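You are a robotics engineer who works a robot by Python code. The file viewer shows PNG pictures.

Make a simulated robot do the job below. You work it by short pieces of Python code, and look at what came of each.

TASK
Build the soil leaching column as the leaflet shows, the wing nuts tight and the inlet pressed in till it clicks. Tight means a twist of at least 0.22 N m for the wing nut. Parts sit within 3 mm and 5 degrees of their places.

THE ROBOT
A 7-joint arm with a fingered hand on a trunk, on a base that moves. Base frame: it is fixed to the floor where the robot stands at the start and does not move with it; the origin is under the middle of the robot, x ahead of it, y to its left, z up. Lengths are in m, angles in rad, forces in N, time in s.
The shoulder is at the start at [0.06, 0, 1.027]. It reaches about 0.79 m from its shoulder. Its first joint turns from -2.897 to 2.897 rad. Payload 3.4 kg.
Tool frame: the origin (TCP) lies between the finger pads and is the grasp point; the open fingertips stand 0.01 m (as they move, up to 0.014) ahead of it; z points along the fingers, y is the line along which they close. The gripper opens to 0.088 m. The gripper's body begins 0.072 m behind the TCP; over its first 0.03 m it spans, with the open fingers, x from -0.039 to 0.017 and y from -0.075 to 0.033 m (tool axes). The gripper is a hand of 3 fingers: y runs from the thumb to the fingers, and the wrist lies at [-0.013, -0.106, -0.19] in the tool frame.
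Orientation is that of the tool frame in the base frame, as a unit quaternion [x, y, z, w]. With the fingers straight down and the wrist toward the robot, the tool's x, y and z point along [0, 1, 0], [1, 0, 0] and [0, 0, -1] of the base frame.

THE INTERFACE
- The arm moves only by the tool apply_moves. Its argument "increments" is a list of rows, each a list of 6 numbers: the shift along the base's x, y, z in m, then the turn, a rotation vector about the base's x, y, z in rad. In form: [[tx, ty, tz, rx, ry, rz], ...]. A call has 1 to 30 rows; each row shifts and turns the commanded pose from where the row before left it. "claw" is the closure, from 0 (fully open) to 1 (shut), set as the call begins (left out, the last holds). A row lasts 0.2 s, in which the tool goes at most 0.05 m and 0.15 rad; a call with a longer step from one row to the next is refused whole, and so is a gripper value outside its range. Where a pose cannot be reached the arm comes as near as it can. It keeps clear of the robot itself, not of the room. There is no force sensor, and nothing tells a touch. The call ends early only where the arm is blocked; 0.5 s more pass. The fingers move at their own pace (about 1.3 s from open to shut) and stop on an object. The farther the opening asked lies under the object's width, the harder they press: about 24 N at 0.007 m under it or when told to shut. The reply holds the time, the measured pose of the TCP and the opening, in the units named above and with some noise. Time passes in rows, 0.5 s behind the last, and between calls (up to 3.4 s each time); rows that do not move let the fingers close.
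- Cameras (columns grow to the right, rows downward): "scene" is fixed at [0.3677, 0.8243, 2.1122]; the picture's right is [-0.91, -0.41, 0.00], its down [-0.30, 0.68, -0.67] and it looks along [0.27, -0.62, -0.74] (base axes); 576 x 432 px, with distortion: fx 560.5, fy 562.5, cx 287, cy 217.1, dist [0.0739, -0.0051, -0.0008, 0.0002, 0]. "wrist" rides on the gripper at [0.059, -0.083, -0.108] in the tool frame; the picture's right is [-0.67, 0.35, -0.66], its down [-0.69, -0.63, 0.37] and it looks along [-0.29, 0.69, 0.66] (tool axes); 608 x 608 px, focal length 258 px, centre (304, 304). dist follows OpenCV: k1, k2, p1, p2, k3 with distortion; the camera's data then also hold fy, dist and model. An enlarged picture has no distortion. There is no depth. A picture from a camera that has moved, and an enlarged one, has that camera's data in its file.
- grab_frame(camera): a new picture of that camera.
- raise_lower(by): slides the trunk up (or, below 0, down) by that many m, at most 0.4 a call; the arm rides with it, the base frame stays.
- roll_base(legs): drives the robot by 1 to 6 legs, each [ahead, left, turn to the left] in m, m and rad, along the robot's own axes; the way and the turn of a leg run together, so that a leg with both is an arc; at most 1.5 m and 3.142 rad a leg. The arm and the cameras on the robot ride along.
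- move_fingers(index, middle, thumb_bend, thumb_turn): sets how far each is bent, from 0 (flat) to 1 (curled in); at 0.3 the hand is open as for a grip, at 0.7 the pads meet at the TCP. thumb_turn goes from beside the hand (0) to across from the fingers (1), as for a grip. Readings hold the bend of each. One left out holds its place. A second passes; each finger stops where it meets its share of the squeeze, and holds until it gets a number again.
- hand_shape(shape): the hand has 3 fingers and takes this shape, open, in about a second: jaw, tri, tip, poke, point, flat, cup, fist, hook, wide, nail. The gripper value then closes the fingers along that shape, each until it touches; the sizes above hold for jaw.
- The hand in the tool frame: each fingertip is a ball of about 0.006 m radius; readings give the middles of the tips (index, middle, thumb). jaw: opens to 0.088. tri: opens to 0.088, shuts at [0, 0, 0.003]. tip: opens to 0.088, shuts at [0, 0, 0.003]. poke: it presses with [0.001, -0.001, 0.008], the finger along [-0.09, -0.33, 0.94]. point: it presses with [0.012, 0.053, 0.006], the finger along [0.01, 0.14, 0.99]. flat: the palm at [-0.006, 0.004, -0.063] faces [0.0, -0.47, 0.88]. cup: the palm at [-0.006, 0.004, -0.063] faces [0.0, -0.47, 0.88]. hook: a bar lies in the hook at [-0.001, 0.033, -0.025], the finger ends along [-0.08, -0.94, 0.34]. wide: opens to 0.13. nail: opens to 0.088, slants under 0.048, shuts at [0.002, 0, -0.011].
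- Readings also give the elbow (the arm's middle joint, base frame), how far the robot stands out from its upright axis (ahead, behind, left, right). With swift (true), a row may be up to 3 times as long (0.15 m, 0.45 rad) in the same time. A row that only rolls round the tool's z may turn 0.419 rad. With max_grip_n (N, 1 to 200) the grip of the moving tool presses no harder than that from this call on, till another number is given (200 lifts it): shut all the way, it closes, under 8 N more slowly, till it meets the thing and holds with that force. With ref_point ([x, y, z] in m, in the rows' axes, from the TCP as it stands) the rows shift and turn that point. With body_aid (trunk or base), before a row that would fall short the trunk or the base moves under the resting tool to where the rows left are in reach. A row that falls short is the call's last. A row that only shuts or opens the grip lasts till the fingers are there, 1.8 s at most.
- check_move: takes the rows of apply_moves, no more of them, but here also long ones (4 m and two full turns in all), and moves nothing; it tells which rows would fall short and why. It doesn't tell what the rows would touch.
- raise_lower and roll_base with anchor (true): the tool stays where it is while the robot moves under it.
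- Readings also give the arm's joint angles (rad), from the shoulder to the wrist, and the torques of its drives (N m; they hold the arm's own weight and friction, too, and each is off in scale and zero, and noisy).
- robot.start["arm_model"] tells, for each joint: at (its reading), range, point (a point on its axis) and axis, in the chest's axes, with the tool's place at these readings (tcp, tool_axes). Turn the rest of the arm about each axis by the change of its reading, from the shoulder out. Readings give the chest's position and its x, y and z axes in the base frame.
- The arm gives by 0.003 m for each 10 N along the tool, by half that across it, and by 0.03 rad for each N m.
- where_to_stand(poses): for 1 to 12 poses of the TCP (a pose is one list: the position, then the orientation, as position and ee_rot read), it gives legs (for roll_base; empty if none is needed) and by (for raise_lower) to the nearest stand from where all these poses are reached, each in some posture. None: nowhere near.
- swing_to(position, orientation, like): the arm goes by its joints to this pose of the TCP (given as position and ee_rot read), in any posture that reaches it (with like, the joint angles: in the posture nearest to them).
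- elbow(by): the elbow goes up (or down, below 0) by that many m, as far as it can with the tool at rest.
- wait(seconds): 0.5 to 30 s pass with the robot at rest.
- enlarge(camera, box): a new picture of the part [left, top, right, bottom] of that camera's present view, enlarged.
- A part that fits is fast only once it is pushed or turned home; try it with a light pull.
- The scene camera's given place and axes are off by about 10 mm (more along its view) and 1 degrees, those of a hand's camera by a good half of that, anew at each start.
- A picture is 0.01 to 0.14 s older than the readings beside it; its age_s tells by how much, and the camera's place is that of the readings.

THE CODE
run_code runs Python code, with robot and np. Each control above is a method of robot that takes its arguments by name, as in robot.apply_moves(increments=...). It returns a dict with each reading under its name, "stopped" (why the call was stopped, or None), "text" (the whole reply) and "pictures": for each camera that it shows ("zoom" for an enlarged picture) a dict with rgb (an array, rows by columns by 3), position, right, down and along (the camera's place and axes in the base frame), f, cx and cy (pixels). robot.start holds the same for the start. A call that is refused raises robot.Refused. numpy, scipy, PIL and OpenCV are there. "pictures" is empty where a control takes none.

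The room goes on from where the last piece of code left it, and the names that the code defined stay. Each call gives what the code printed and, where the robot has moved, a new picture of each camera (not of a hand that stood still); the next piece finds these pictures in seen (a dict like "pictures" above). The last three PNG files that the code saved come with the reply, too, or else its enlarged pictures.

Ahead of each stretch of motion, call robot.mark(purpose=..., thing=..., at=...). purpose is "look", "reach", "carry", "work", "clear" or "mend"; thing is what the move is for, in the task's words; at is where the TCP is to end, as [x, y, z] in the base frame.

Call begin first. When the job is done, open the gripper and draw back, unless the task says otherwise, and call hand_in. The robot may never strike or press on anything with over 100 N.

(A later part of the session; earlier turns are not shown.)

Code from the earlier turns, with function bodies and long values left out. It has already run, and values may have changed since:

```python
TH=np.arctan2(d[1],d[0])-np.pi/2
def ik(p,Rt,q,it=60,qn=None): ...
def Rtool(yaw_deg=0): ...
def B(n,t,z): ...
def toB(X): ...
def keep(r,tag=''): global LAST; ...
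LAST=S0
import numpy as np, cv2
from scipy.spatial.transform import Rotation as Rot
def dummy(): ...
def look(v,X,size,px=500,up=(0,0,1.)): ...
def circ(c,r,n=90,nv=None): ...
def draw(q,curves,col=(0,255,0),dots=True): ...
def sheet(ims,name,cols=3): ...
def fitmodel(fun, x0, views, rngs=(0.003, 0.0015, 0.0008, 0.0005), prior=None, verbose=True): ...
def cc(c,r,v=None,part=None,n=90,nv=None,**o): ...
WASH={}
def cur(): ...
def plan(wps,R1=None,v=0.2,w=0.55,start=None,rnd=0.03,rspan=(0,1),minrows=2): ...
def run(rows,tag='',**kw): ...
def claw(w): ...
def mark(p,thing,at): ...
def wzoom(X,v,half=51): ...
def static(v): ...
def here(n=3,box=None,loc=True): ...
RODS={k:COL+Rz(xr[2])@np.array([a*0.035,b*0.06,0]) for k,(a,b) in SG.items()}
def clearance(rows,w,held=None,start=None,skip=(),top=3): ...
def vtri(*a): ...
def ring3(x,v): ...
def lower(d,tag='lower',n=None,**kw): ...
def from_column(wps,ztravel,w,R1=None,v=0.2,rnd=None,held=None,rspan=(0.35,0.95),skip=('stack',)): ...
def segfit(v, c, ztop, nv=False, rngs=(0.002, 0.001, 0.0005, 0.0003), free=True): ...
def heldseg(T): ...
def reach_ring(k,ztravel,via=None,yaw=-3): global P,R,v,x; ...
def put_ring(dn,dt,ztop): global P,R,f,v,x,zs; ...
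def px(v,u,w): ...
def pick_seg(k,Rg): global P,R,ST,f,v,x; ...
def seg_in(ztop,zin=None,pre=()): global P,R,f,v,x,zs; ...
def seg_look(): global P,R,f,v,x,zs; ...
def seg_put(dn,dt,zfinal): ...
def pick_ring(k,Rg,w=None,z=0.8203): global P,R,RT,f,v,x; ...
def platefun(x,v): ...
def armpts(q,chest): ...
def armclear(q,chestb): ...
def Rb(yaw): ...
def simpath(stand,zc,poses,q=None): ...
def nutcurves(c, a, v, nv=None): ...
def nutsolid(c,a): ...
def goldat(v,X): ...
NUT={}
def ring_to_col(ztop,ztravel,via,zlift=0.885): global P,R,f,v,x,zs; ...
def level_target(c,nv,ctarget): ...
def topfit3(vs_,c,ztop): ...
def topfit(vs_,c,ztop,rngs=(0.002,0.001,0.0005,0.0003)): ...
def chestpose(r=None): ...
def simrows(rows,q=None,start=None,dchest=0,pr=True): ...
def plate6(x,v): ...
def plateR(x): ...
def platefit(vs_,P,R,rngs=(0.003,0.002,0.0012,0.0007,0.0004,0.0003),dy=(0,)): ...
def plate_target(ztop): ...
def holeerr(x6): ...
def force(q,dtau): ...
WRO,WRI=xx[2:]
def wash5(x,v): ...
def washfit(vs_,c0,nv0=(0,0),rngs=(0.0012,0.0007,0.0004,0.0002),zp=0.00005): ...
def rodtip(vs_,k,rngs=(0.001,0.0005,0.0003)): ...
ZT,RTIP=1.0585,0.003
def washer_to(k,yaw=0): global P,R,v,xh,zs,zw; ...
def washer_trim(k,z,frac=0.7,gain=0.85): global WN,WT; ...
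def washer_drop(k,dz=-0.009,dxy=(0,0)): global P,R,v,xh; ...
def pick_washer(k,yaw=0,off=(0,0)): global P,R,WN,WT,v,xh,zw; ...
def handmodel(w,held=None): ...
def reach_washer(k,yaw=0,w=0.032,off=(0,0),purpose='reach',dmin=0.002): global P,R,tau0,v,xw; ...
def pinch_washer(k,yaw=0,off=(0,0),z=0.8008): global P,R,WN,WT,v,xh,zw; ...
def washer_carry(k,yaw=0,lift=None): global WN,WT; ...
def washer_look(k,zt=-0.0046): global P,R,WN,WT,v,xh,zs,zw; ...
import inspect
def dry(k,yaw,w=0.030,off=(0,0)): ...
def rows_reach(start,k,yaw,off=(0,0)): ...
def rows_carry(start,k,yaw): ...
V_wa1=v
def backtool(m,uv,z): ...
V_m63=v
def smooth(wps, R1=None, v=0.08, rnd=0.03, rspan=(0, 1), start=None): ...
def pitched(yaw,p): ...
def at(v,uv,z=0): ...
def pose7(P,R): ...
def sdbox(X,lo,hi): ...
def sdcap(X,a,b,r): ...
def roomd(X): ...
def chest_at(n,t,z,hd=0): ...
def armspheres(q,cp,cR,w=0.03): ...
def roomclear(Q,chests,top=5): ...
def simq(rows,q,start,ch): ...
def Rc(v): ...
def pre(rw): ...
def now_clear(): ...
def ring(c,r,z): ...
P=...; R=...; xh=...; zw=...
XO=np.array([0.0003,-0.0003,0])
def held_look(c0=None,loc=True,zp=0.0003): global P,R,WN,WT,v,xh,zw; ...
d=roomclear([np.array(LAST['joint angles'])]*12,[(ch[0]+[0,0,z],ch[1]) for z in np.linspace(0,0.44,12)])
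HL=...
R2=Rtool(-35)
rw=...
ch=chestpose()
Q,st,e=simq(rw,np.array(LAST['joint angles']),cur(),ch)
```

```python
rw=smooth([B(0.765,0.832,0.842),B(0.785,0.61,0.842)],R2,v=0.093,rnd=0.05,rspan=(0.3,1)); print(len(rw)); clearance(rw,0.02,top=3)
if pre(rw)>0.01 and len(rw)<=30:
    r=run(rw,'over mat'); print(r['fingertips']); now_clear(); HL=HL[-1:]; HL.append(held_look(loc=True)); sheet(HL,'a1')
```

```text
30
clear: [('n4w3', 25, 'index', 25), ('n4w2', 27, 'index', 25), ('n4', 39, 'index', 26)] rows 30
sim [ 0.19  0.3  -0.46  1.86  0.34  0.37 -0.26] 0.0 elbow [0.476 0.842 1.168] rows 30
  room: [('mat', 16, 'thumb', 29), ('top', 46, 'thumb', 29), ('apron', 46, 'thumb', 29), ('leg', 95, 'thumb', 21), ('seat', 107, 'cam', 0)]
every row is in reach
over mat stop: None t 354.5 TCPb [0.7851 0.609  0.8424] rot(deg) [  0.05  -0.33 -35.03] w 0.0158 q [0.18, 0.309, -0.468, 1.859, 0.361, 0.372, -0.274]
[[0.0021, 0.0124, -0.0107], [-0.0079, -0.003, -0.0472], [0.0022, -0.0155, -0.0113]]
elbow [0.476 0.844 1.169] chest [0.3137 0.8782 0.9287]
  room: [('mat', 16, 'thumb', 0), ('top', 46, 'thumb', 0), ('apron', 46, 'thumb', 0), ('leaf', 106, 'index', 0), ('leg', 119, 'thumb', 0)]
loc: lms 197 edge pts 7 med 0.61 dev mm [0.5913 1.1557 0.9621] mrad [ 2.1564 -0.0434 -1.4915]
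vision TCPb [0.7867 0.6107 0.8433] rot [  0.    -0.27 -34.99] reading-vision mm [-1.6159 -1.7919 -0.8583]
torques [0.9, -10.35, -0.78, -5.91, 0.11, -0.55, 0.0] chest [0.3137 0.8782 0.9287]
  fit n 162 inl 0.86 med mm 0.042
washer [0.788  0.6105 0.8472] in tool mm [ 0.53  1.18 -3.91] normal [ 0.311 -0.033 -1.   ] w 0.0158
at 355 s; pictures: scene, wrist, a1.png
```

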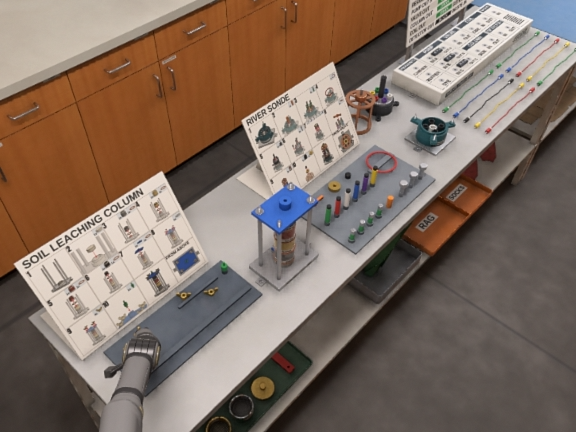

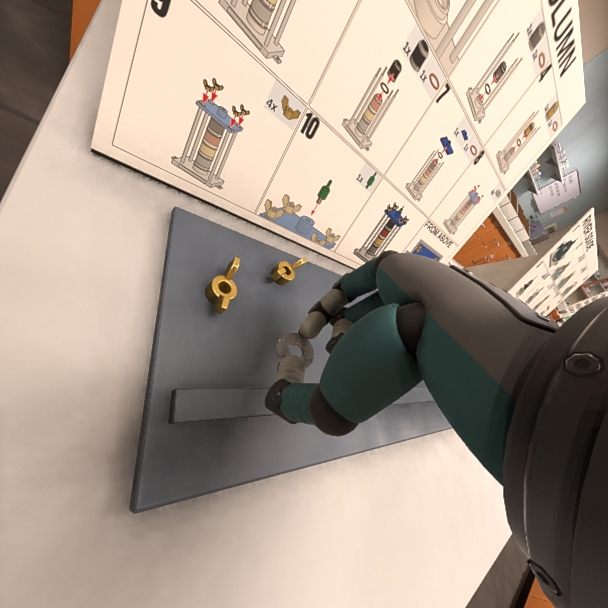

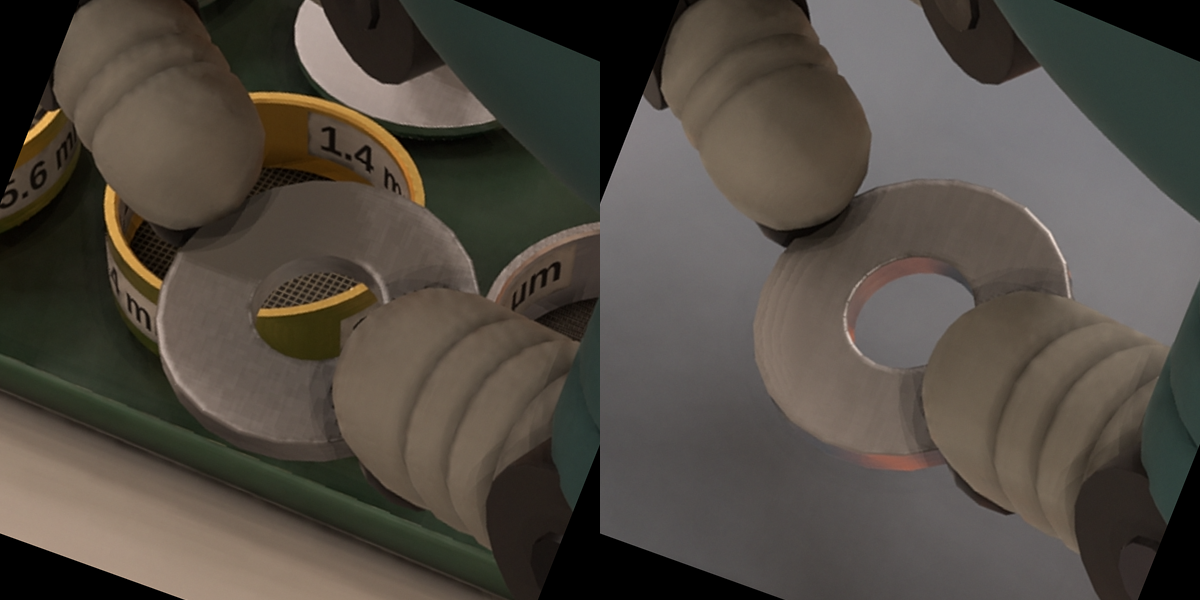

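```python
mark('carry','washer',B(0.812,0.50,0.804))
rw=smooth([B(0.80,0.55,0.838),B(0.812,0.50,0.825),B(0.812,0.50,0.8045)],v=0.07,rnd=[0.03,0.008]); clearance(rw,0.02,top=3)
r=run(np.r_[rw,np.zeros((1,6))],'set down'); print(r['fingertips'])
mark('clear','washer',B(0.812,0.50,0.835))
r=run([[0]*6,[0,0,0.01,0,0,0],[0,0,0.02,0,0,0]],'open',claw=claw(0.026))
v=here(); xw=fitmodel(lambda x,v:wash5(np.r_[x,0.8092,0,0],v),B(0.813,0.5,0)[:2],[v],rngs=(0.003,0.002,0.0015,0.001,0.0005)); print(toB(np.r_[xw,0]))
sheet([draw(look(v,np.r_[xw,0.81],0.06,400),[circ(np.r_[xw,0.8092],0.0043,16)])],'a1')
```

```text
clear: [('bar33', 23, 'index', 12), ('bar32', 26, 'index', 12), ('bar31', 30, 'index', 12)] rows 13
set down stop: None t 357.7 TCPb [0.8105 0.498  0.8035] rot(deg) [  0.08  -0.49 -35.03] w 0.0159 q [0.557, 0.677, -0.283, 1.421, 0.579, 0.469, -0.56]
[[0.0021, 0.0124, -0.0107], [-0.0079, -0.003, -0.0472], [0.0024, -0.0153, -0.0118]]
open stop: None t 359.5 TCPb [0.8111 0.4985 0.8337] rot(deg) [  0.12  -0.23 -35.07] w 0.0262 q [0.531, 0.635, -0.323, 1.389, 0.539, 0.543, -0.508]
loc: lms 141 edge pts 9 med 0.66 dev mm [ 0.7202  0.4889 -0.5538] mrad [ 0.0587  0.5888 -0.6911]
vision TCPb [0.8114 0.4998 0.8344] rot [ -0.01  -0.28 -34.97] reading-vision mm [-0.2509 -1.3517 -0.6717]
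torques [-0.31, -14.48, -1.23, -6.65, 0.06, -0.34, 0.09] chest [0.3138 0.8779 0.9287]
  fit n 190 inl 0.94 med mm 0.034
[0.8118 0.4998 0.    ]
at 360 s; pictures: scene, wrist, a1.png
```

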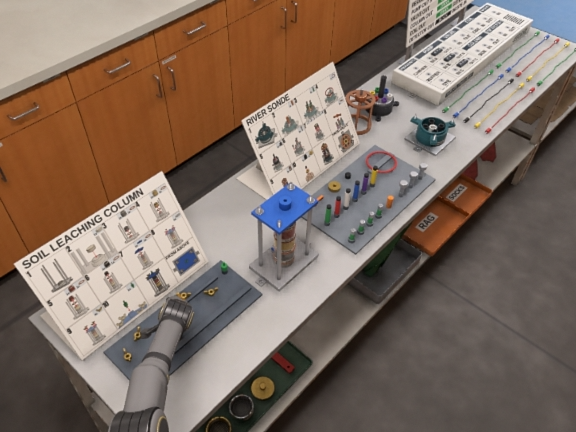

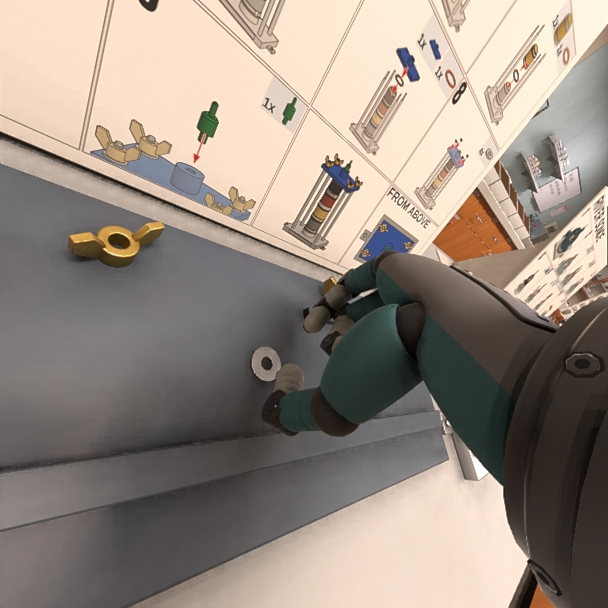

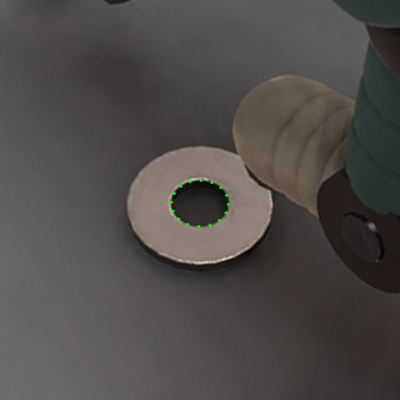

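```python
WASH['wa3']=np.r_[xw,0.8093,WRO]
LIM=np.array(robot.start['arm_model']['range'])
def yawrange(X,ch,q0,y0=-20):
    q,e=ik(ch[1].T@(X-ch[0]),ch[1].T@Rtool(y0),q0,it=100)
    if e>1e-4: return None
    out=[]
    for s in (1,-1):
        qq=q.copy(); y=y0
        while abs(y-y0)<220:
            q2,e=ik(ch[1].T@(X-ch[0]),ch[1].T@Rtool(y+5*s),qq,it=15)
            if e>3e-4 or q2[3]<0.3 or np.abs(q2-qq).max()>0.5: break
            qq=q2; y+=5*s
        out.append(y)
    return out
for tb in (0.22,0.30,0.38):
    for z in (0.93,1.0,1.10):
        ch=chest_at(0.305,tb,z); print(tb,z,{k:yawrange(RODS[k]+[0,0,1.052],ch,np.array([0.2,0.1,-0.1,1.6,0,1.,0])) for k in RODS},'nuts',{k:yawrange(np.r_[NUT[k][:2],0.817],ch,np.array([-0.3,0.6,0.,1.6,0,0.4,0]),20) for k in ('n3','n4')})
```

```text
0.22 0.93 {'NL': [100, -105], 'NR': [80, -125], 'FL': [95, -100], 'FR': [75, -115]} nuts {'n3': [85, -25], 'n4': [85, -15]}
0.22 1.0 {'NL': [120, -125], 'NR': [100, -145], 'FL': [115, -120], 'FR': [90, -130]} nuts {'n3': [90, -30], 'n4': [90, -15]}
0.22 1.1 {'NL': [150, -155], 'NR': [140, -180], 'FL': [150, -155], 'FR': [120, -160]} nuts {'n3': [85, -25], 'n4': [85, -15]}
0.3 0.93 {'NL': [85, -120], 'NR': [65, -130], 'FL': [80, -110], 'FR': [55, -120]} nuts {'n3': [100, -55], 'n4': [105, -50]}
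0.3 1.0 {'NL': [105, -140], 'NR': [85, -150], 'FL': [100, -130], 'FR': [75, -135]} nuts {'n3': [105, -60], 'n4': [110, -50]}
0.3 1.1 {'NL': [140, -170], 'NR': [125, -195], 'FL': [130, -160], 'FR': [100, -160]} nuts {'n3': [100, -55], 'n4': [105, -45]}
0.38 0.93 {'NL': [70, -130], 'NR': [45, -135], 'FL': [65, -115], 'FR': [25, -105]} nuts {'n3': [115, -85], 'n4': [125, -80]}
0.38 1.0 {'NL': [90, -150], 'NR': [65, -155], 'FL': [85, -135], 'FR': [45, -125]} nuts {'n3': [115, -85], 'n4': [125, -80]}
0.38 1.1 {'NL': [140, -190], 'NR': [90, -180], 'FL': [110, -160], 'FR': [65, -145]} nuts {'n3': [115, -80], 'n4': [120, -75]}
at 360 s; pictures: none, as the robot has not moved
```

```python
hd=LAST['robot x, y, heading'][2]; cb=toB(LAST['chest position']); d=B(0.303-cb[0],0.30-cb[1],0); leg=[d[0]*np.cos(hd)+d[1]*np.sin(hd),-d[0]*np.sin(hd)+d[1]*np.cos(hd),0.0]; print(leg,hd-TH)
mark('reach','washer',np.r_[xw,0.803])
t0=LAST['time_s']; r=robot.roll_base(legs=[[float(x) for x in leg]],anchor=True); keep(r,'roll'); print('took',LAST['time_s']-t0,toB(LAST['chest position']),LAST['robot x, y, heading'][2]-TH)
if r['stopped'] is None:
    r=robot.raise_lower(by=0.17,anchor=True); keep(r,'trunk'); print(LAST['trunk travel left (down, up)'],toB(LAST['chest position']),toB(LAST['elbow']))
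v=here(); xw=fitmodel(lambda x,v:wash5(np.r_[x,0.8092,0,0],v),xw,[v],rngs=(0.003,0.002,0.0015,0.001,0.0005)); print(toB(np.r_[xw,0])); dummy()
```

```text
[np.float64(-0.0038459420456314897), np.float64(-0.5780230460852424), 0.0] -0.012018658272445693
roll stop: None t 371.3 TCPb [0.8098 0.4948 0.8355] rot(deg) [  0.08  -0.49 -35.76] w 0.0262 q [-1.349, 0.663, -0.967, 1.641, -0.086, 0.803, 1.229]
took 11.800000000000011 [0.2992 0.3044 0.931 ] -0.025018658272445704
trunk stop: None t 374.4 TCPb [0.8103 0.4958 0.8334] rot(deg) [  0.08  -0.49 -35.76] w 0.0262 q [-1.23, 1.045, -0.785, 1.658, 0.038, 0.473, 1.377]
[-0.573, 0.017] [0.3005 0.3053 1.1011] [0.4684 0.5176 1.2107]
loc: lms 140 edge pts 20 med 0.67 dev mm [ 0.717  -0.7744  0.1719] mrad [ 0.7898  0.1446 -0.1243]
vision TCPb [0.8105 0.4968 0.834 ] rot [ -0.11  -0.33 -35.71] reading-vision mm [-0.2061 -1.021  -0.5859]
torques [0.61, -12.46, -3.03, -3.6, -0.1, -0.27, 0.07] chest [0.3005 0.3053 1.1011]
  fit n 190 inl 1.0 med mm 0.036
[0.8118 0.4997 0.    ]
at 374 s; pictures: scene, wrist, dummy.png
```

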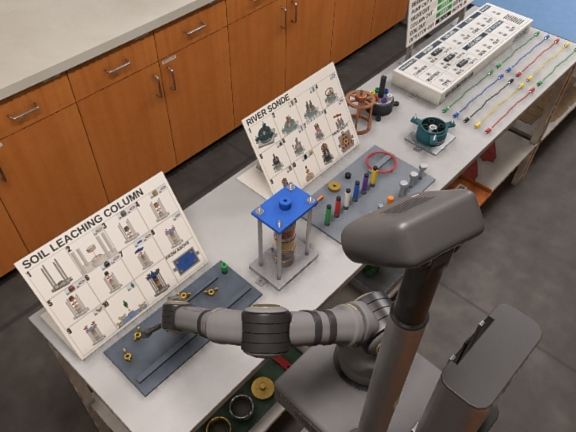

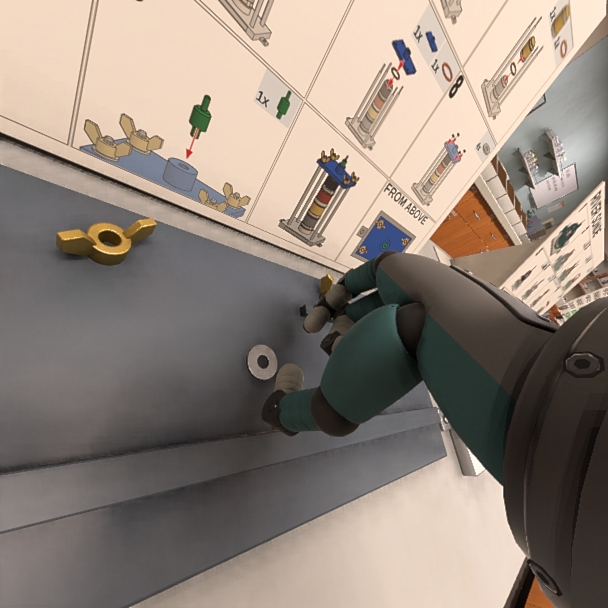

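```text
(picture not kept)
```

```python
R1=Rtool(-35.7); tg=np.r_[xw,0.8065]-R1@XO
r=run(np.r_[plan([tg],R1,v=0.05),np.zeros((1,6))],'down'); tau0=np.array(r['joint torques'])
WN=np.array([0,0,-1.]); HL=[held_look(np.r_[xw,0.8092],zp=0.0001)]; sheet(HL,'a1')
```

```text
down stop: None t 376.5 TCPb [0.811  0.4966 0.8073] rot(deg) [  0.33   0.05 -35.76] w 0.0262 q [-1.201, 1.114, -0.754, 1.62, 0.058, 0.445, 1.396]
loc: lms 125 edge pts 21 med 0.47 dev mm [ 0.5628  0.3989 -0.3629] mrad [ 0.2206  0.7999 -0.4009]
vision TCPb [0.8118 0.4981 0.8077] rot [  0.16   0.09 -35.75] reading-vision mm [-0.8296 -1.4582 -0.4334]
torques [0.67, -13.74, -3.16, -2.76, -0.15, -0.26, 0.0] chest [0.3006 0.3054 1.101 ]
  fit n 170 inl 1.0 med mm 0.049
washer [0.8118 0.4997 0.8092] in tool mm [ 1.31 -0.89 -1.47] normal [-0.001 -0.001 -1.   ] w 0.0262
at 377 s; pictures: scene, wrist, a1.png
```

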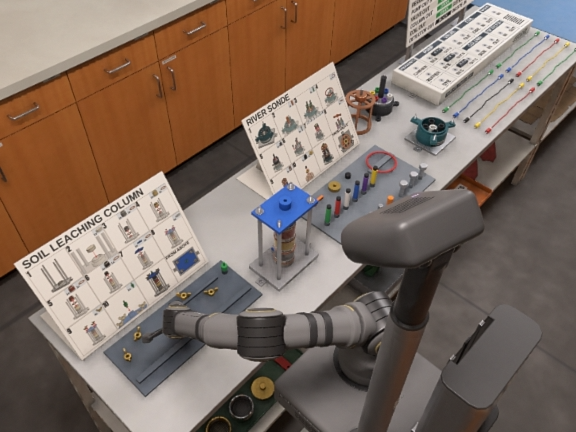

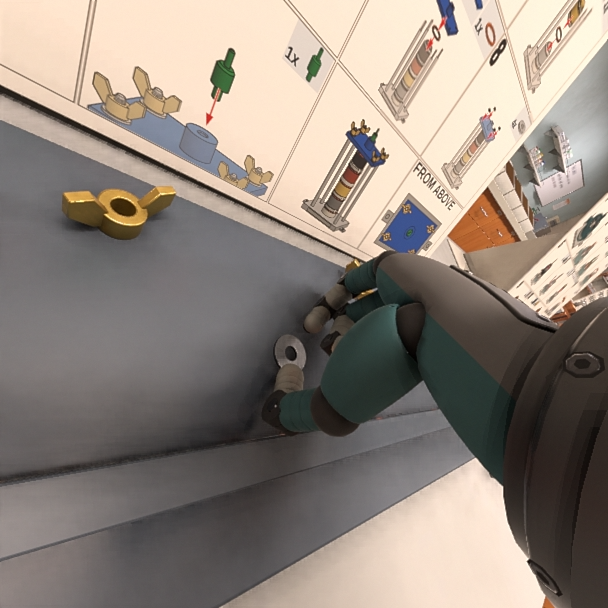

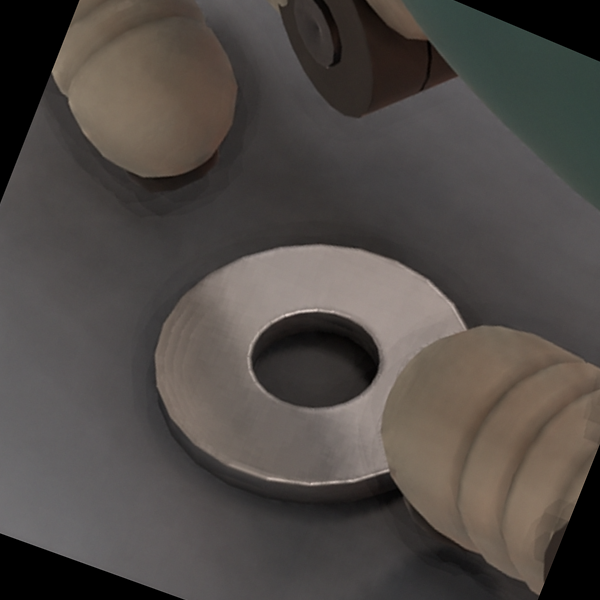

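```python
dy=R@[0.0009,-0.0003,0]
r=run([np.r_[dy+[0,0,-0.002],0,0,0],[0,0,-0.0025,0,0,0],[0,0,-0.0025,0,0,0],[0]*6],'mat'); print('F',force(r['joint angles'],np.array(r['joint torques'])-tau0),r['fingertips'])
r=run([[0]*6]*6,'close',claw=1.0,max_grip_n=5)
r=run([[0]*6]*4,'squeeze',claw=1.0,max_grip_n=9)
mark('carry','washer',RODS['NL']+[0,0,1.045])
r=run([[0,0,0.002,0,0,0],[0,0,0.003,0,0,0],[0,0,0.003,0,0,0],[0]*6],'lift',claw=1.0,max_grip_n=4); print(r['fingertips'],r['bend'])
WT=np.array([0.0005,0.0003,-0.0057]); HL.append(held_look()); sheet(HL,'a1')
```

```text
mat stop: None t 377.6 TCPb [0.811  0.4973 0.803 ] rot(deg) [  0.26  -0.04 -35.9 ] w 0.027 q [-1.199, 1.133, -0.75, 1.606, 0.061, 0.443, 1.403]
F [-2.2549 -0.2612  5.7523] [[0.0022, 0.0186, -0.0107], [-0.0066, -0.0028, -0.0384], [0.0007, -0.0203, -0.0113]]
close stop: None t 379.3 TCPb [0.8136 0.4988 0.8029] rot(deg) [  0.35  -0.11 -35.76] w 0.0163 q [-1.197, 1.131, -0.75, 1.604, 0.061, 0.443, 1.403]
squeeze stop: None t 380.2 TCPb [0.8135 0.4987 0.8028] rot(deg) [  0.35  -0.11 -35.76] w 0.0163 q [-1.197, 1.131, -0.75, 1.606, 0.061, 0.442, 1.403]
lift stop: None t 381.6 TCPb [0.8121 0.4988 0.8094] rot(deg) [  0.16   0.03 -35.65] w 0.0149 q [-1.201, 1.114, -0.754, 1.613, 0.058, 0.452, 1.396]
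[[0.0024, 0.0121, -0.01], [-0.0064, -0.0031, -0.0467], [0.0019, -0.0163, -0.0111]] [0.72, 0.99, 0.5, 1.0]
loc: lms 128 edge pts 17 med 0.9 dev mm [1.879  1.2248 0.303 ] mrad [ 0.7596 -0.7737 -1.9554]
vision TCPb [0.8123 0.4997 0.8086] rot [  0.14   0.09 -35.75] reading-vision mm [-0.1713 -0.927   0.7727]
torques [0.27, -13.12, -3.19, -2.7, -0.14, -0.25, 0.05] chest [0.3006 0.3054 1.101 ]
  fit n 160 inl 0.92 med mm 0.044
washer [0.8128 0.4998 0.8137] in tool mm [ 0.29  0.35 -5.1 ] normal [ 0.087  0.015 -1.   ] w 0.0149
at 382 s; pictures: scene, wrist, a1.png
```

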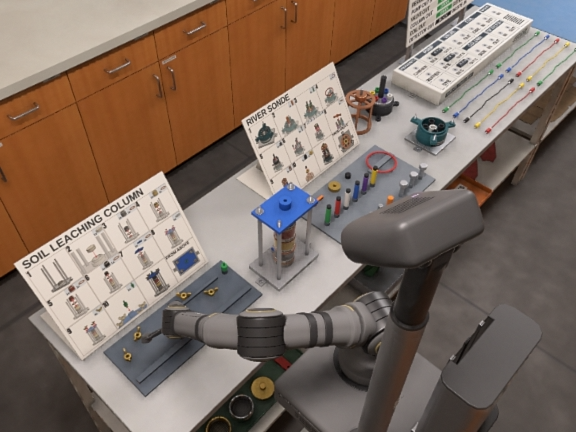

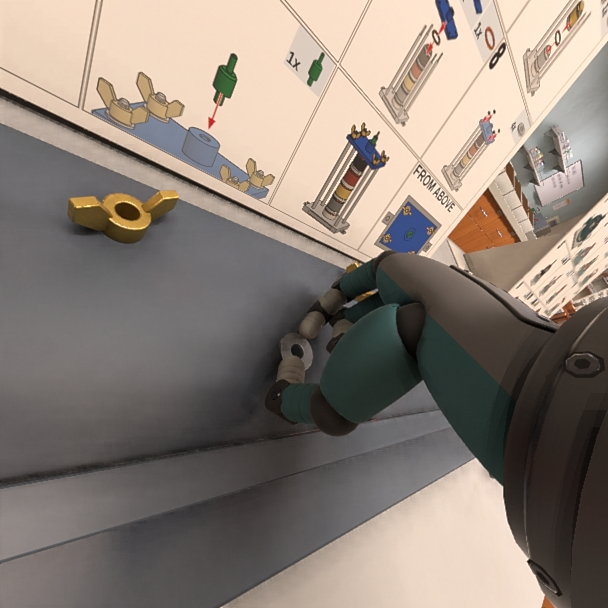

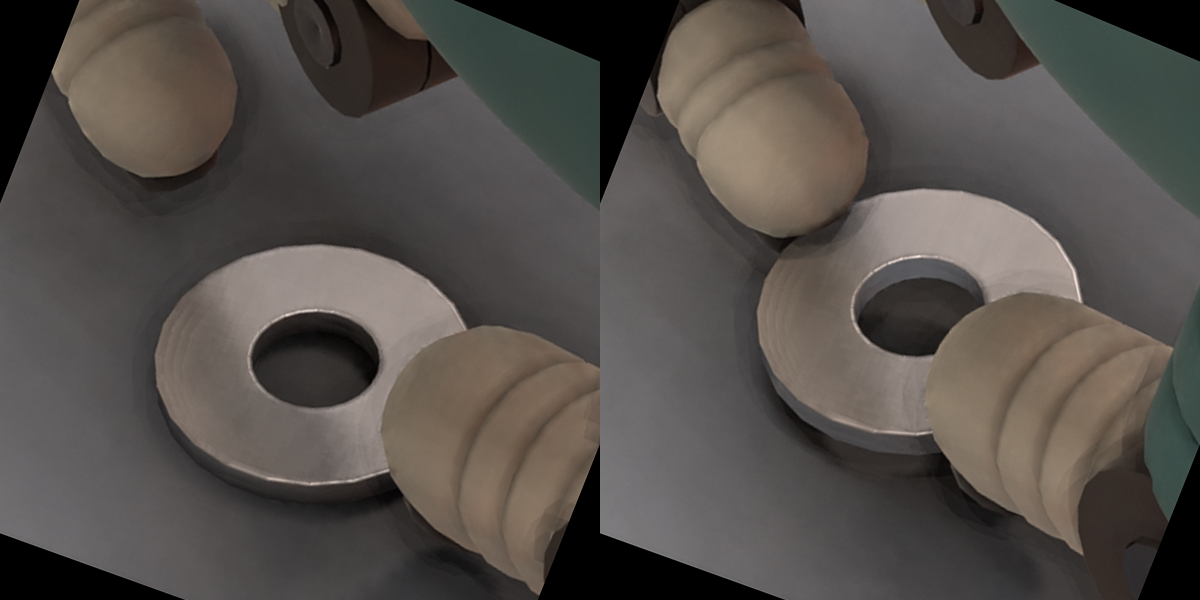

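```python
Ry=Rtool(-15); nvt=np.array([0.21,0.01,-1]); nw=Ry@nvt/np.linalg.norm(nvt); ax=np.cross(nw,[0,0,1.]); R1=Rot.from_rotvec(ax/np.linalg.norm(ax)*np.arccos(nw[2])).as_matrix()@Ry
P1=RODS['NL']+[0,0,1.0648]-R1@WT; g=toB(P1)
rw=smooth([B(0.808,0.492,0.85),B(0.745,0.30,1.078),B(g[0],g[1],1.078),P1],R1,v=0.095,rnd=[0.025,0.04,0.012],rspan=(0.2,0.9)); simrows(rw); d=clearance(rw,0.02,skip=('NL',)); ck=robot.check_move(increments=rw.tolist())['text'][:21]; print(ck)
if d>0.003 and ck.startswith('every') and len(rw)<30:
    r=run(np.r_[rw,np.zeros((1,6))],'to NL'); print(r['fingertips'],r['bend'])
    WN=np.array([0.22,0.015,-1]); HL=HL[-1:]; HL.append(held_look()); print('err mm',(toB(xh[:3]-0.001*np.r_[xh[3:],1]-RODS['NL'])[:2]*1000).round(2),'tilt',toB(np.r_[xh[3:],1]))
    HL[-1]=draw(look(zw,P+R@[0.002,0,-0.004],0.04,600),[c_[0][::4] for c_ in wash5(xh,zw)]+[circ(RODS['NL']+[0,0,ZT],RTIP,16)]); sheet(HL,'a1')
```

```text
sim: q [-2.09  0.25 -2.57  2.29  0.84  0.59 -0.75] err 9.1 forearm (0.174, 'NL', 28) elbow [0.36  0.346 1.361] min|q6| 0.33 min q4 1.62
clear: [('pl2', 23, 'thumb', 28), ('bar33', 24, 'index', 0), ('pl5', 26, 'index', 28)] rows 29
every row is in reach
to NL stop: None t 388.6 TCPb [0.7186 0.2102 1.0595] rot(deg) [ 11.62  -2.04 -15.01] w 0.015 q [-1.983, 0.271, -2.475, 2.285, 0.881, 0.613, -0.773]
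[[0.0024, 0.0121, -0.01], [-0.0072, -0.0019, -0.0475], [0.0019, -0.0163, -0.0111]] [0.73, 0.99, 0.5, 1.0]
loc: lms 118 edge pts 123 med 0.29 dev mm [-0.2514 -0.2099  1.3041] mrad [1.2297 0.7779 1.5368]
vision TCPb [0.7191 0.2097 1.0593] rot [ 11.57  -2.06 -14.93] reading-vision mm [-0.5259  0.5109  0.2048]
torques [0.53, 1.67, -0.8, -6.49, 0.17, -0.33, 0.09] chest [0.3004 0.3049 1.1   ]
  fit n 164 inl 0.84 med mm 0.048
washer [0.7192 0.2089 1.0641] in tool mm [ 0.21  0.31 -4.81] normal [ 0.27   0.001 -0.965] w 0.015
err mm [-0.88 -0.79] tilt [0.0097 0.0685 1.    ]
at 389 s; pictures: scene, wrist, a1.png
```

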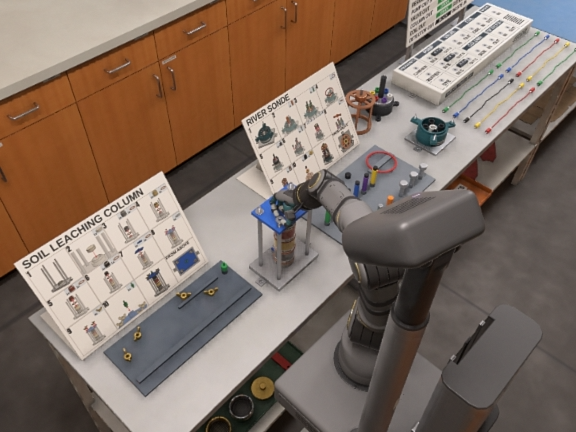

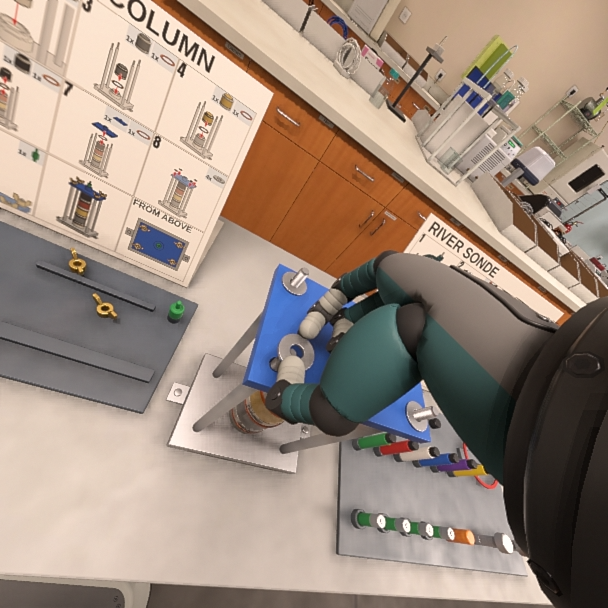

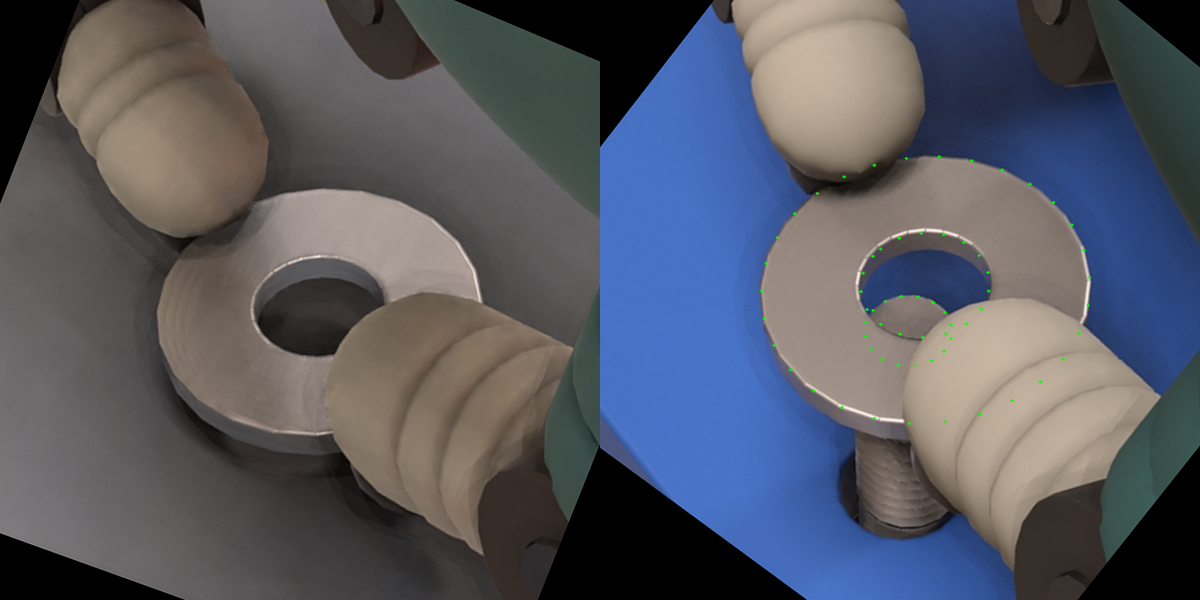

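```python
rows=[np.r_[B(0.0009,0.0007,-0.001),0,0,0]]+[np.r_[B(0,0,-0.0014),0,0,0]]*5+[np.zeros(6)]
r=run(rows,'onto NL'); held_look(); print('err mm',(toB(xh[:3]-0.001*np.r_[xh[3:],1]-RODS['NL'])[:2]*1000).round(2),'tilt',toB(np.r_[xh[3:],1]))
sheet([draw(look(zw,P+R@[0.002,0,-0.004],0.04,600),[c_[0][::4] for c_ in wash5(xh,zw)]+[circ(RODS['NL']+[0,0,ZT],RTIP,16)])],'a1')
```

```text
onto NL stop: None t 390.3 TCPb [0.7214 0.2102 1.0525] rot(deg) [ 11.71  -2.1  -14.91] w 0.015 q [-1.784, 0.304, -2.295, 2.297, 0.993, 0.637, -0.859]
loc: lms 116 edge pts 123 med 0.28 dev mm [ 0.3374  0.7635 -0.07  ] mrad [ 2.9097 -0.1225  0.372 ]
vision TCPb [0.7201 0.2103 1.0518] rot [ 11.58  -2.08 -14.93] reading-vision mm [ 1.2415 -0.1658  0.6615]
torques [0.6, 0.47, -1.07, -6.3, 0.16, -0.3, 0.09] chest [0.3004 0.3049 1.1   ]
  fit n 166 inl 0.86 med mm 0.049
washer [0.7202 0.2095 1.0566] in tool mm [ 0.2   0.34 -4.8 ] normal [ 0.272 -0.    -0.965] w 0.015
err mm [ 0.12 -0.19] tilt [0.0091 0.0709 1.    ]
at 390 s; pictures: scene, wrist, a1.png
```

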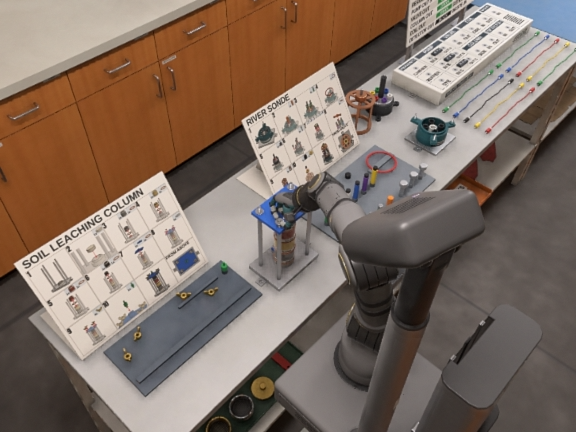

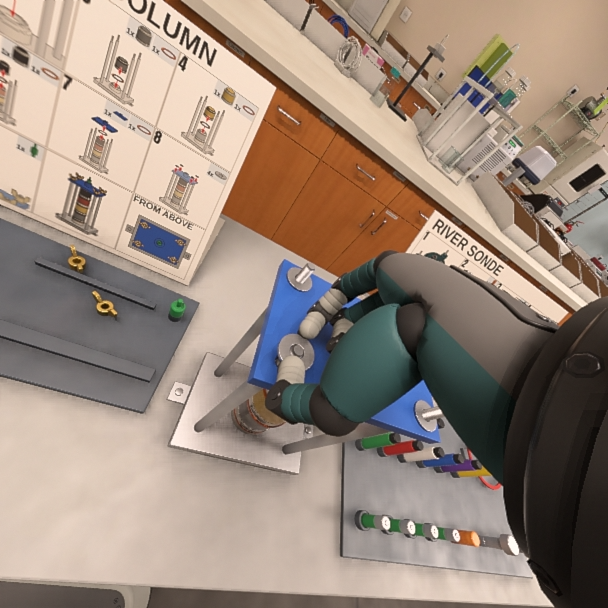

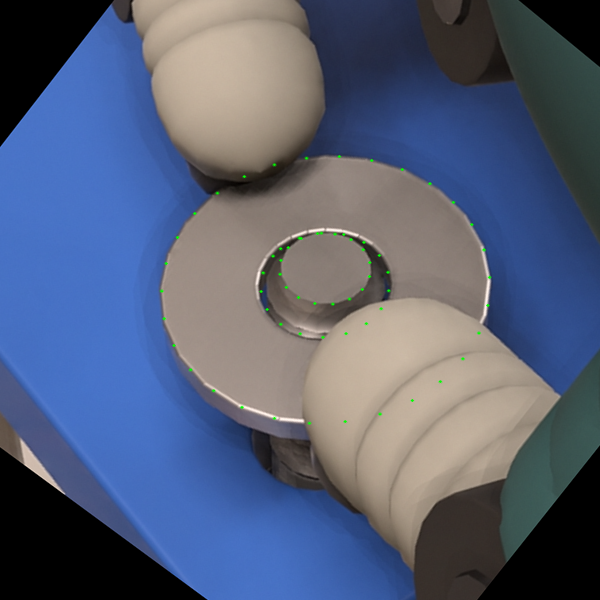

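```python
WASH.pop('wa3'); washer_drop('NL',dz=-0.009)
```

```text
slide stop: None t 391.5 TCPb [0.7207 0.21   1.0432] rot(deg) [ 11.61  -2.04 -14.91] w 0.015 q [-1.721, 0.302, -2.229, 2.311, 1.042, 0.623, -0.904]
open stop: None t 392.8 TCPb [0.7208 0.2103 1.0433] rot(deg) [ 11.64  -2.2  -14.91] w 0.0317 q [-1.723, 0.302, -2.227, 2.311, 1.042, 0.623, -0.904]
loc: lms 114 edge pts 127 med 0.29 dev mm [0.3809 0.2672 0.1286] mrad [ 0.7856  1.0008 -0.3835]
vision TCPb [0.7208 0.2109 1.0429] rot [ 11.56  -2.09 -14.94] reading-vision mm [ 0.0081 -0.6172  0.3508]
torques [0.28, 0.69, -1.26, -5.93, 0.23, -0.21, 0.05] chest [0.3004 0.3049 1.0998]
  fit n 168 inl 0.81 med mm 0.041
washer [0.7206 0.2093 1.0416] [0.0055 0.0005]
at 393 s; pictures: scene, wrist, a1.png
```

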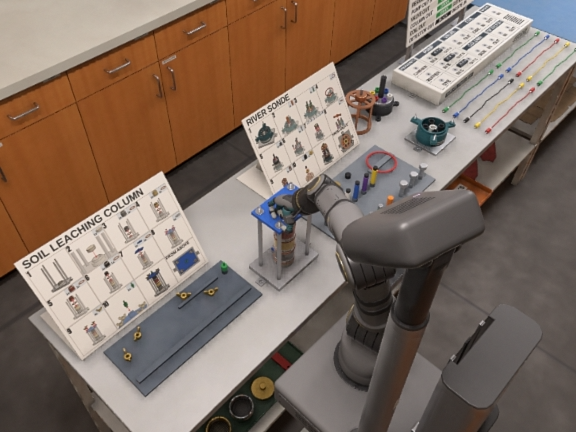

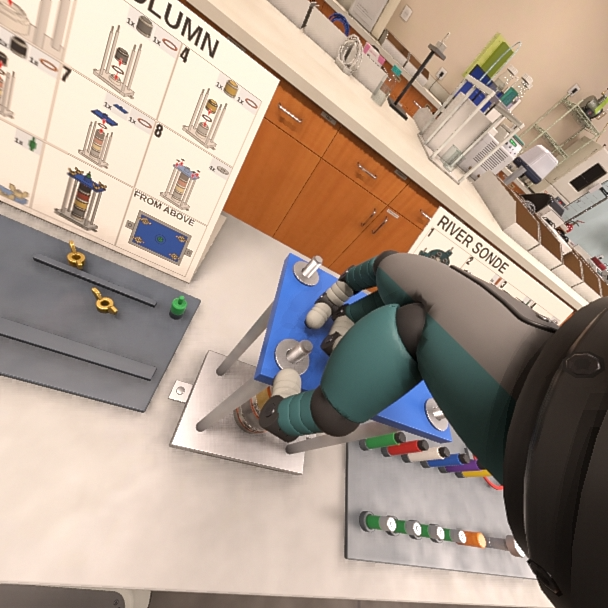

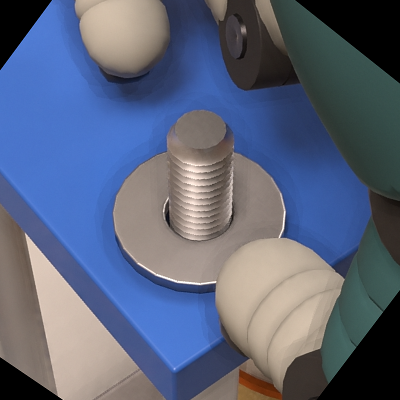

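```python
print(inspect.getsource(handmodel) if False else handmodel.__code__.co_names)
P,R=cur(); mark('clear','washer',P+[0,0,0.055])
r=run(plan([P+B(0,0.005,0.058)],R,v=0.15),'up')
r=robot.hand_shape(shape='jaw'); keep(r,'jaw'); print(r['fingertips'])
def nutfit(x0,vs_,rngs=(0.0015,0.001,0.0005,0.0003),zp=0.0002):
    return fitmodel(lambda x,v:nutcurves(x[:3],x[3],v),np.array(x0,float),vs_,rngs=rngs,prior=[.01,.01,zp,.3])
def wingdeg(a): return (np.degrees(a-TH)+90)%180-90
print({k:(toB(x[:3]),wingdeg(x[3]).round(1)) for k,x in NUT.items()})
P,R=cur(); p=toB(P); c=NUT['n1']; R1=Rtool(wingdeg(c[3])-90); tg=np.r_[c[:2],0.845]-R1@[-0.002,0.002,0]; g=toB(tg)
rw=plan([B(0.76,0.32,1.09),B(g[0],g[1],0.90),tg],R1,v=0.21,rnd=[0.06,0.035],rspan=(0,0.8)); simrows(rw); d=clearance(rw,0.03,skip=('n1','n1w0','n1w1','n1w2','n1w3'),top=4); print(robot.check_move(increments=rw.tolist())['text'][:30])
```

```text
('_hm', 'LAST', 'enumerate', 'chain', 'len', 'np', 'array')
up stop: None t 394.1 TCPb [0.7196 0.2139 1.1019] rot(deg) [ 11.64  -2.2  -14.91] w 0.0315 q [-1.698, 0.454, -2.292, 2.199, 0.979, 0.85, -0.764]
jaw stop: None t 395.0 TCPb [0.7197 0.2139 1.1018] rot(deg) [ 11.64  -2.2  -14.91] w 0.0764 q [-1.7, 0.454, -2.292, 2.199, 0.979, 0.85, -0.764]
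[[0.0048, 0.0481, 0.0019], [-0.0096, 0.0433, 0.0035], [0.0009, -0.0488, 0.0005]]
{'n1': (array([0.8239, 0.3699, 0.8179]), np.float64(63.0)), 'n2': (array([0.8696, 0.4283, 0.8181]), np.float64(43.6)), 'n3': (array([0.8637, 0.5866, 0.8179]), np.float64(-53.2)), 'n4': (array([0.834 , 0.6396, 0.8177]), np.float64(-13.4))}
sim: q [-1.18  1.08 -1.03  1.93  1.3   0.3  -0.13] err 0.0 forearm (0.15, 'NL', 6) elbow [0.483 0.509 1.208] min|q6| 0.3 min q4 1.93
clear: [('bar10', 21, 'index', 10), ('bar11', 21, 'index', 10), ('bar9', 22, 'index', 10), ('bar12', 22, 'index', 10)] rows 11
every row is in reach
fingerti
at 395 s; pictures: scene, wrist
```

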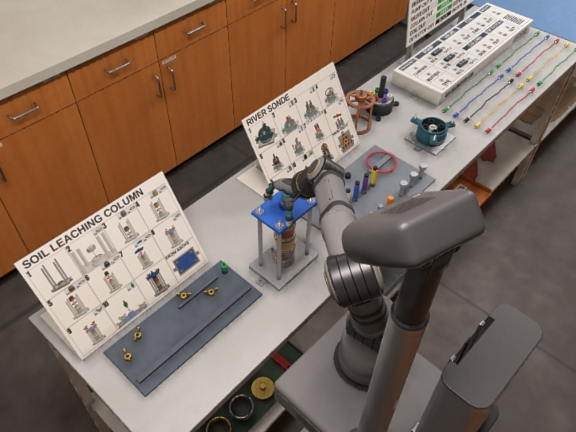

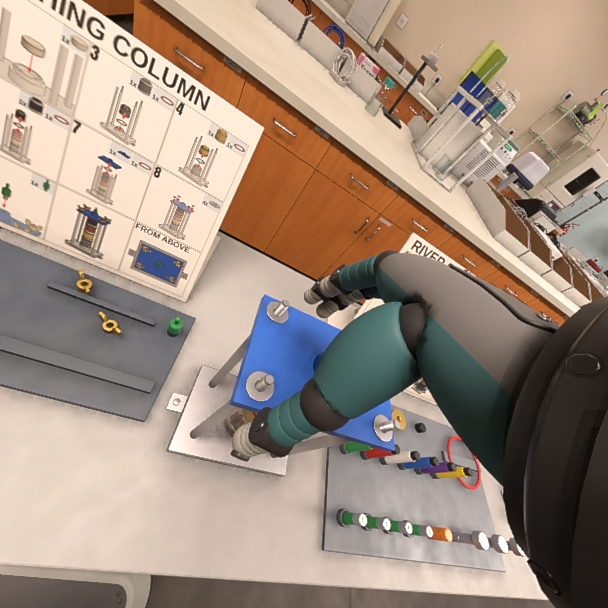

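```python
mark('reach','wing nut',np.r_[tg[:2],0.817])
r=run(np.r_[rw,np.zeros((1,6))],'to n1',claw=claw(0.022),max_grip_n=20); print(r['fingertips']); tau0=np.array(r['joint torques'])
v=here(); P,R=cur(); zw=wzoom(NUT['n1'][:3],v); xn=nutfit(NUT['n1'],[zw]); print(toB(xn[:3]),wingdeg(xn[3]))
print('tips',toB(np.array(r['fingertips'])@R.T+P))
sheet([draw(look(zw,xn[:3]+[0,0,0.008],0.07,700),[c_[0] for c_ in nutcurves(xn[:3],xn[3],zw)]+[np.array(r['fingertips'])@R.T+P])],'a1')
```

```text
to n1 stop: None t 398.2 TCPb [0.8216 0.3742 0.8432] rot(deg) [  0.19  -0.14 -27.24] w 0.0223 q [-1.192, 1.098, -1.04, 1.929, 1.339, 0.305, -0.133]
[[0.0054, 0.0167, 0.0029], [-0.0096, 0.0171, 0.003], [-0.0005, -0.0172, 0.0017]]
loc: lms 73 edge pts 24 med 0.43 dev mm [ 0.4387 -0.0013 -1.1796] mrad [ 1.128   0.9998 -0.2355]
vision TCPb [0.8231 0.3762 0.8427] rot [  0.08  -0.06 -27.17] reading-vision mm [-1.5255 -1.979   0.5129]
torques [0.83, -11.46, -3.61, -2.36, 0.1, -0.54, 0.0] chest [0.3008 0.305  1.1004]
  fit n 76 inl 0.79 med mm 0.059
[0.8232 0.3716 0.8207] 64.64710376024175
tips [[0.8404 0.3734 0.8398]
 [0.8339 0.3599 0.8397]
 [0.8076 0.3836 0.841 ]]
at 398 s; pictures: scene, wrist, a1.png
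```

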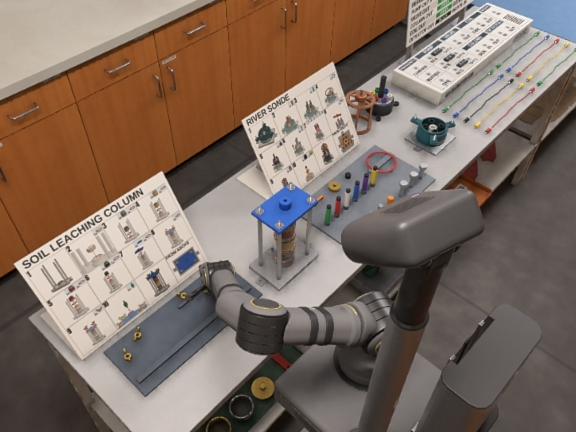

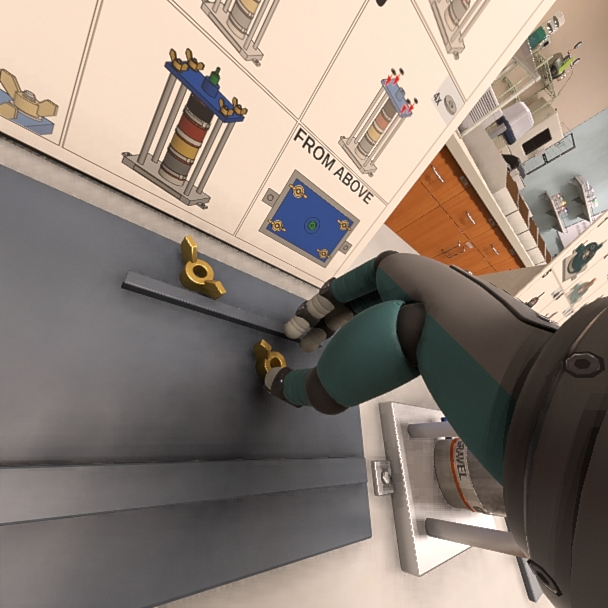

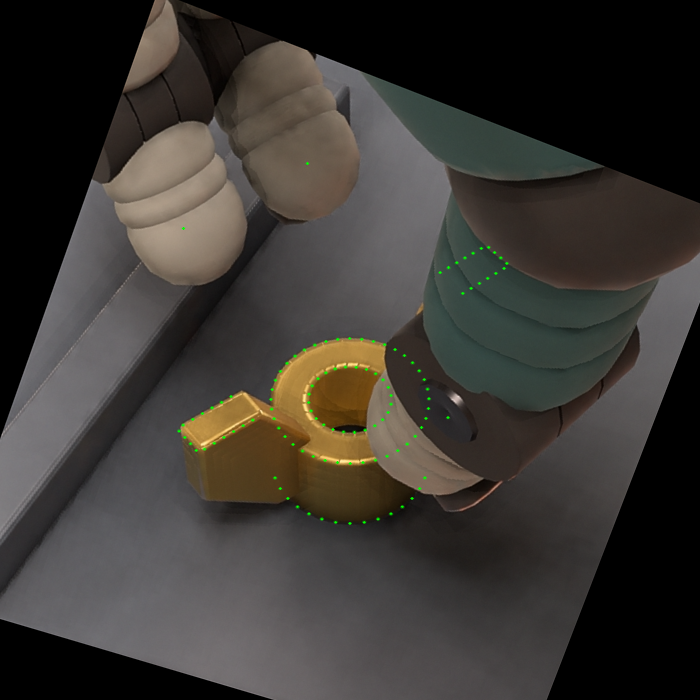

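```python
def nutc(x,v,dim=None,parts='hbw'):
    # x: hub-top centre (3), wing azimuth, tilt x, tilt y
    ro,ri,rb,hh,wt,wr0,wr1,wh=NDIM if dim is None else dim
    nv=np.array([x[4],x[5],1.]); nv/=np.linalg.norm(nv); c=np.array(x[:3]); u=np.array([np.cos(x[3]),np.sin(x[3]),0]); u-=nv*(u@nv); u/=np.linalg.norm(u); w=np.cross(nv,u)
    def seg(A,Bq,n=10):
        s=np.linspace(0.1,0.9,n)[:,None]; return (A*(1-s)+Bq*s,np.tile((Bq-A)/np.linalg.norm(Bq-A),(n,1)),{})
    out=[]
    if 'h' in parts: out+=[cc(c,ro,v,nv=nv,n=70),cc(c,ri,v,nv=nv,n=50)]
    if 'b' in parts: out+=[cc(c-hh*nv,rb,v,1,nv=nv,n=50)]
    if 'w' in parts:
        for s in(1,-1):
            for e in(1,-1): out.append(seg(c+s*wr0*u+e*wt*w+wh*nv,c+s*wr1*u+e*wt*w+wh*nv))
            out.append(seg(c+s*wr1*u+wt*w+wh*nv,c+s*wr1*u-wt*w+wh*nv,6))
    return out
NDIM=np.array([0.0083,0.0044,0.0086,0.0104,0.0018,0.0125,0.0197,0.0092])
vs_=[zw,V_m63,V_wa1]
y=fitmodel(lambda x,v:nutc(np.r_[x[:4],0,0],v,np.r_[x[4:7],x[2]-0.8076,x[7],0.0125,x[8:10]]),np.r_[NUT['n1'],NDIM[[0,1,2,4,6,7]]],vs_,rngs=(0.001,0.0006,0.0004,0.0003)); print(toB(y[:3]),wingdeg(y[3]),(y[4:]*1000).round(2))
ND2=np.r_[y[4:7],y[2]-0.8076,y[7],0.0125,y[8:10]]
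sheet([draw(look(a,y[:3]+[0,0,0.002],0.05,500),[c_[0][::2] for c_ in nutc(np.r_[y[:4],0,0],a,ND2)]) for a in vs_],'a1')
```

```text
fit n 503 inl 0.66 med mm 0.081
[0.8239 0.3699 0.8183] 62.831417665741355 [ 8.25  4.47  8.65  1.67 19.34  8.79]
at 398 s; pictures: a1.png
```

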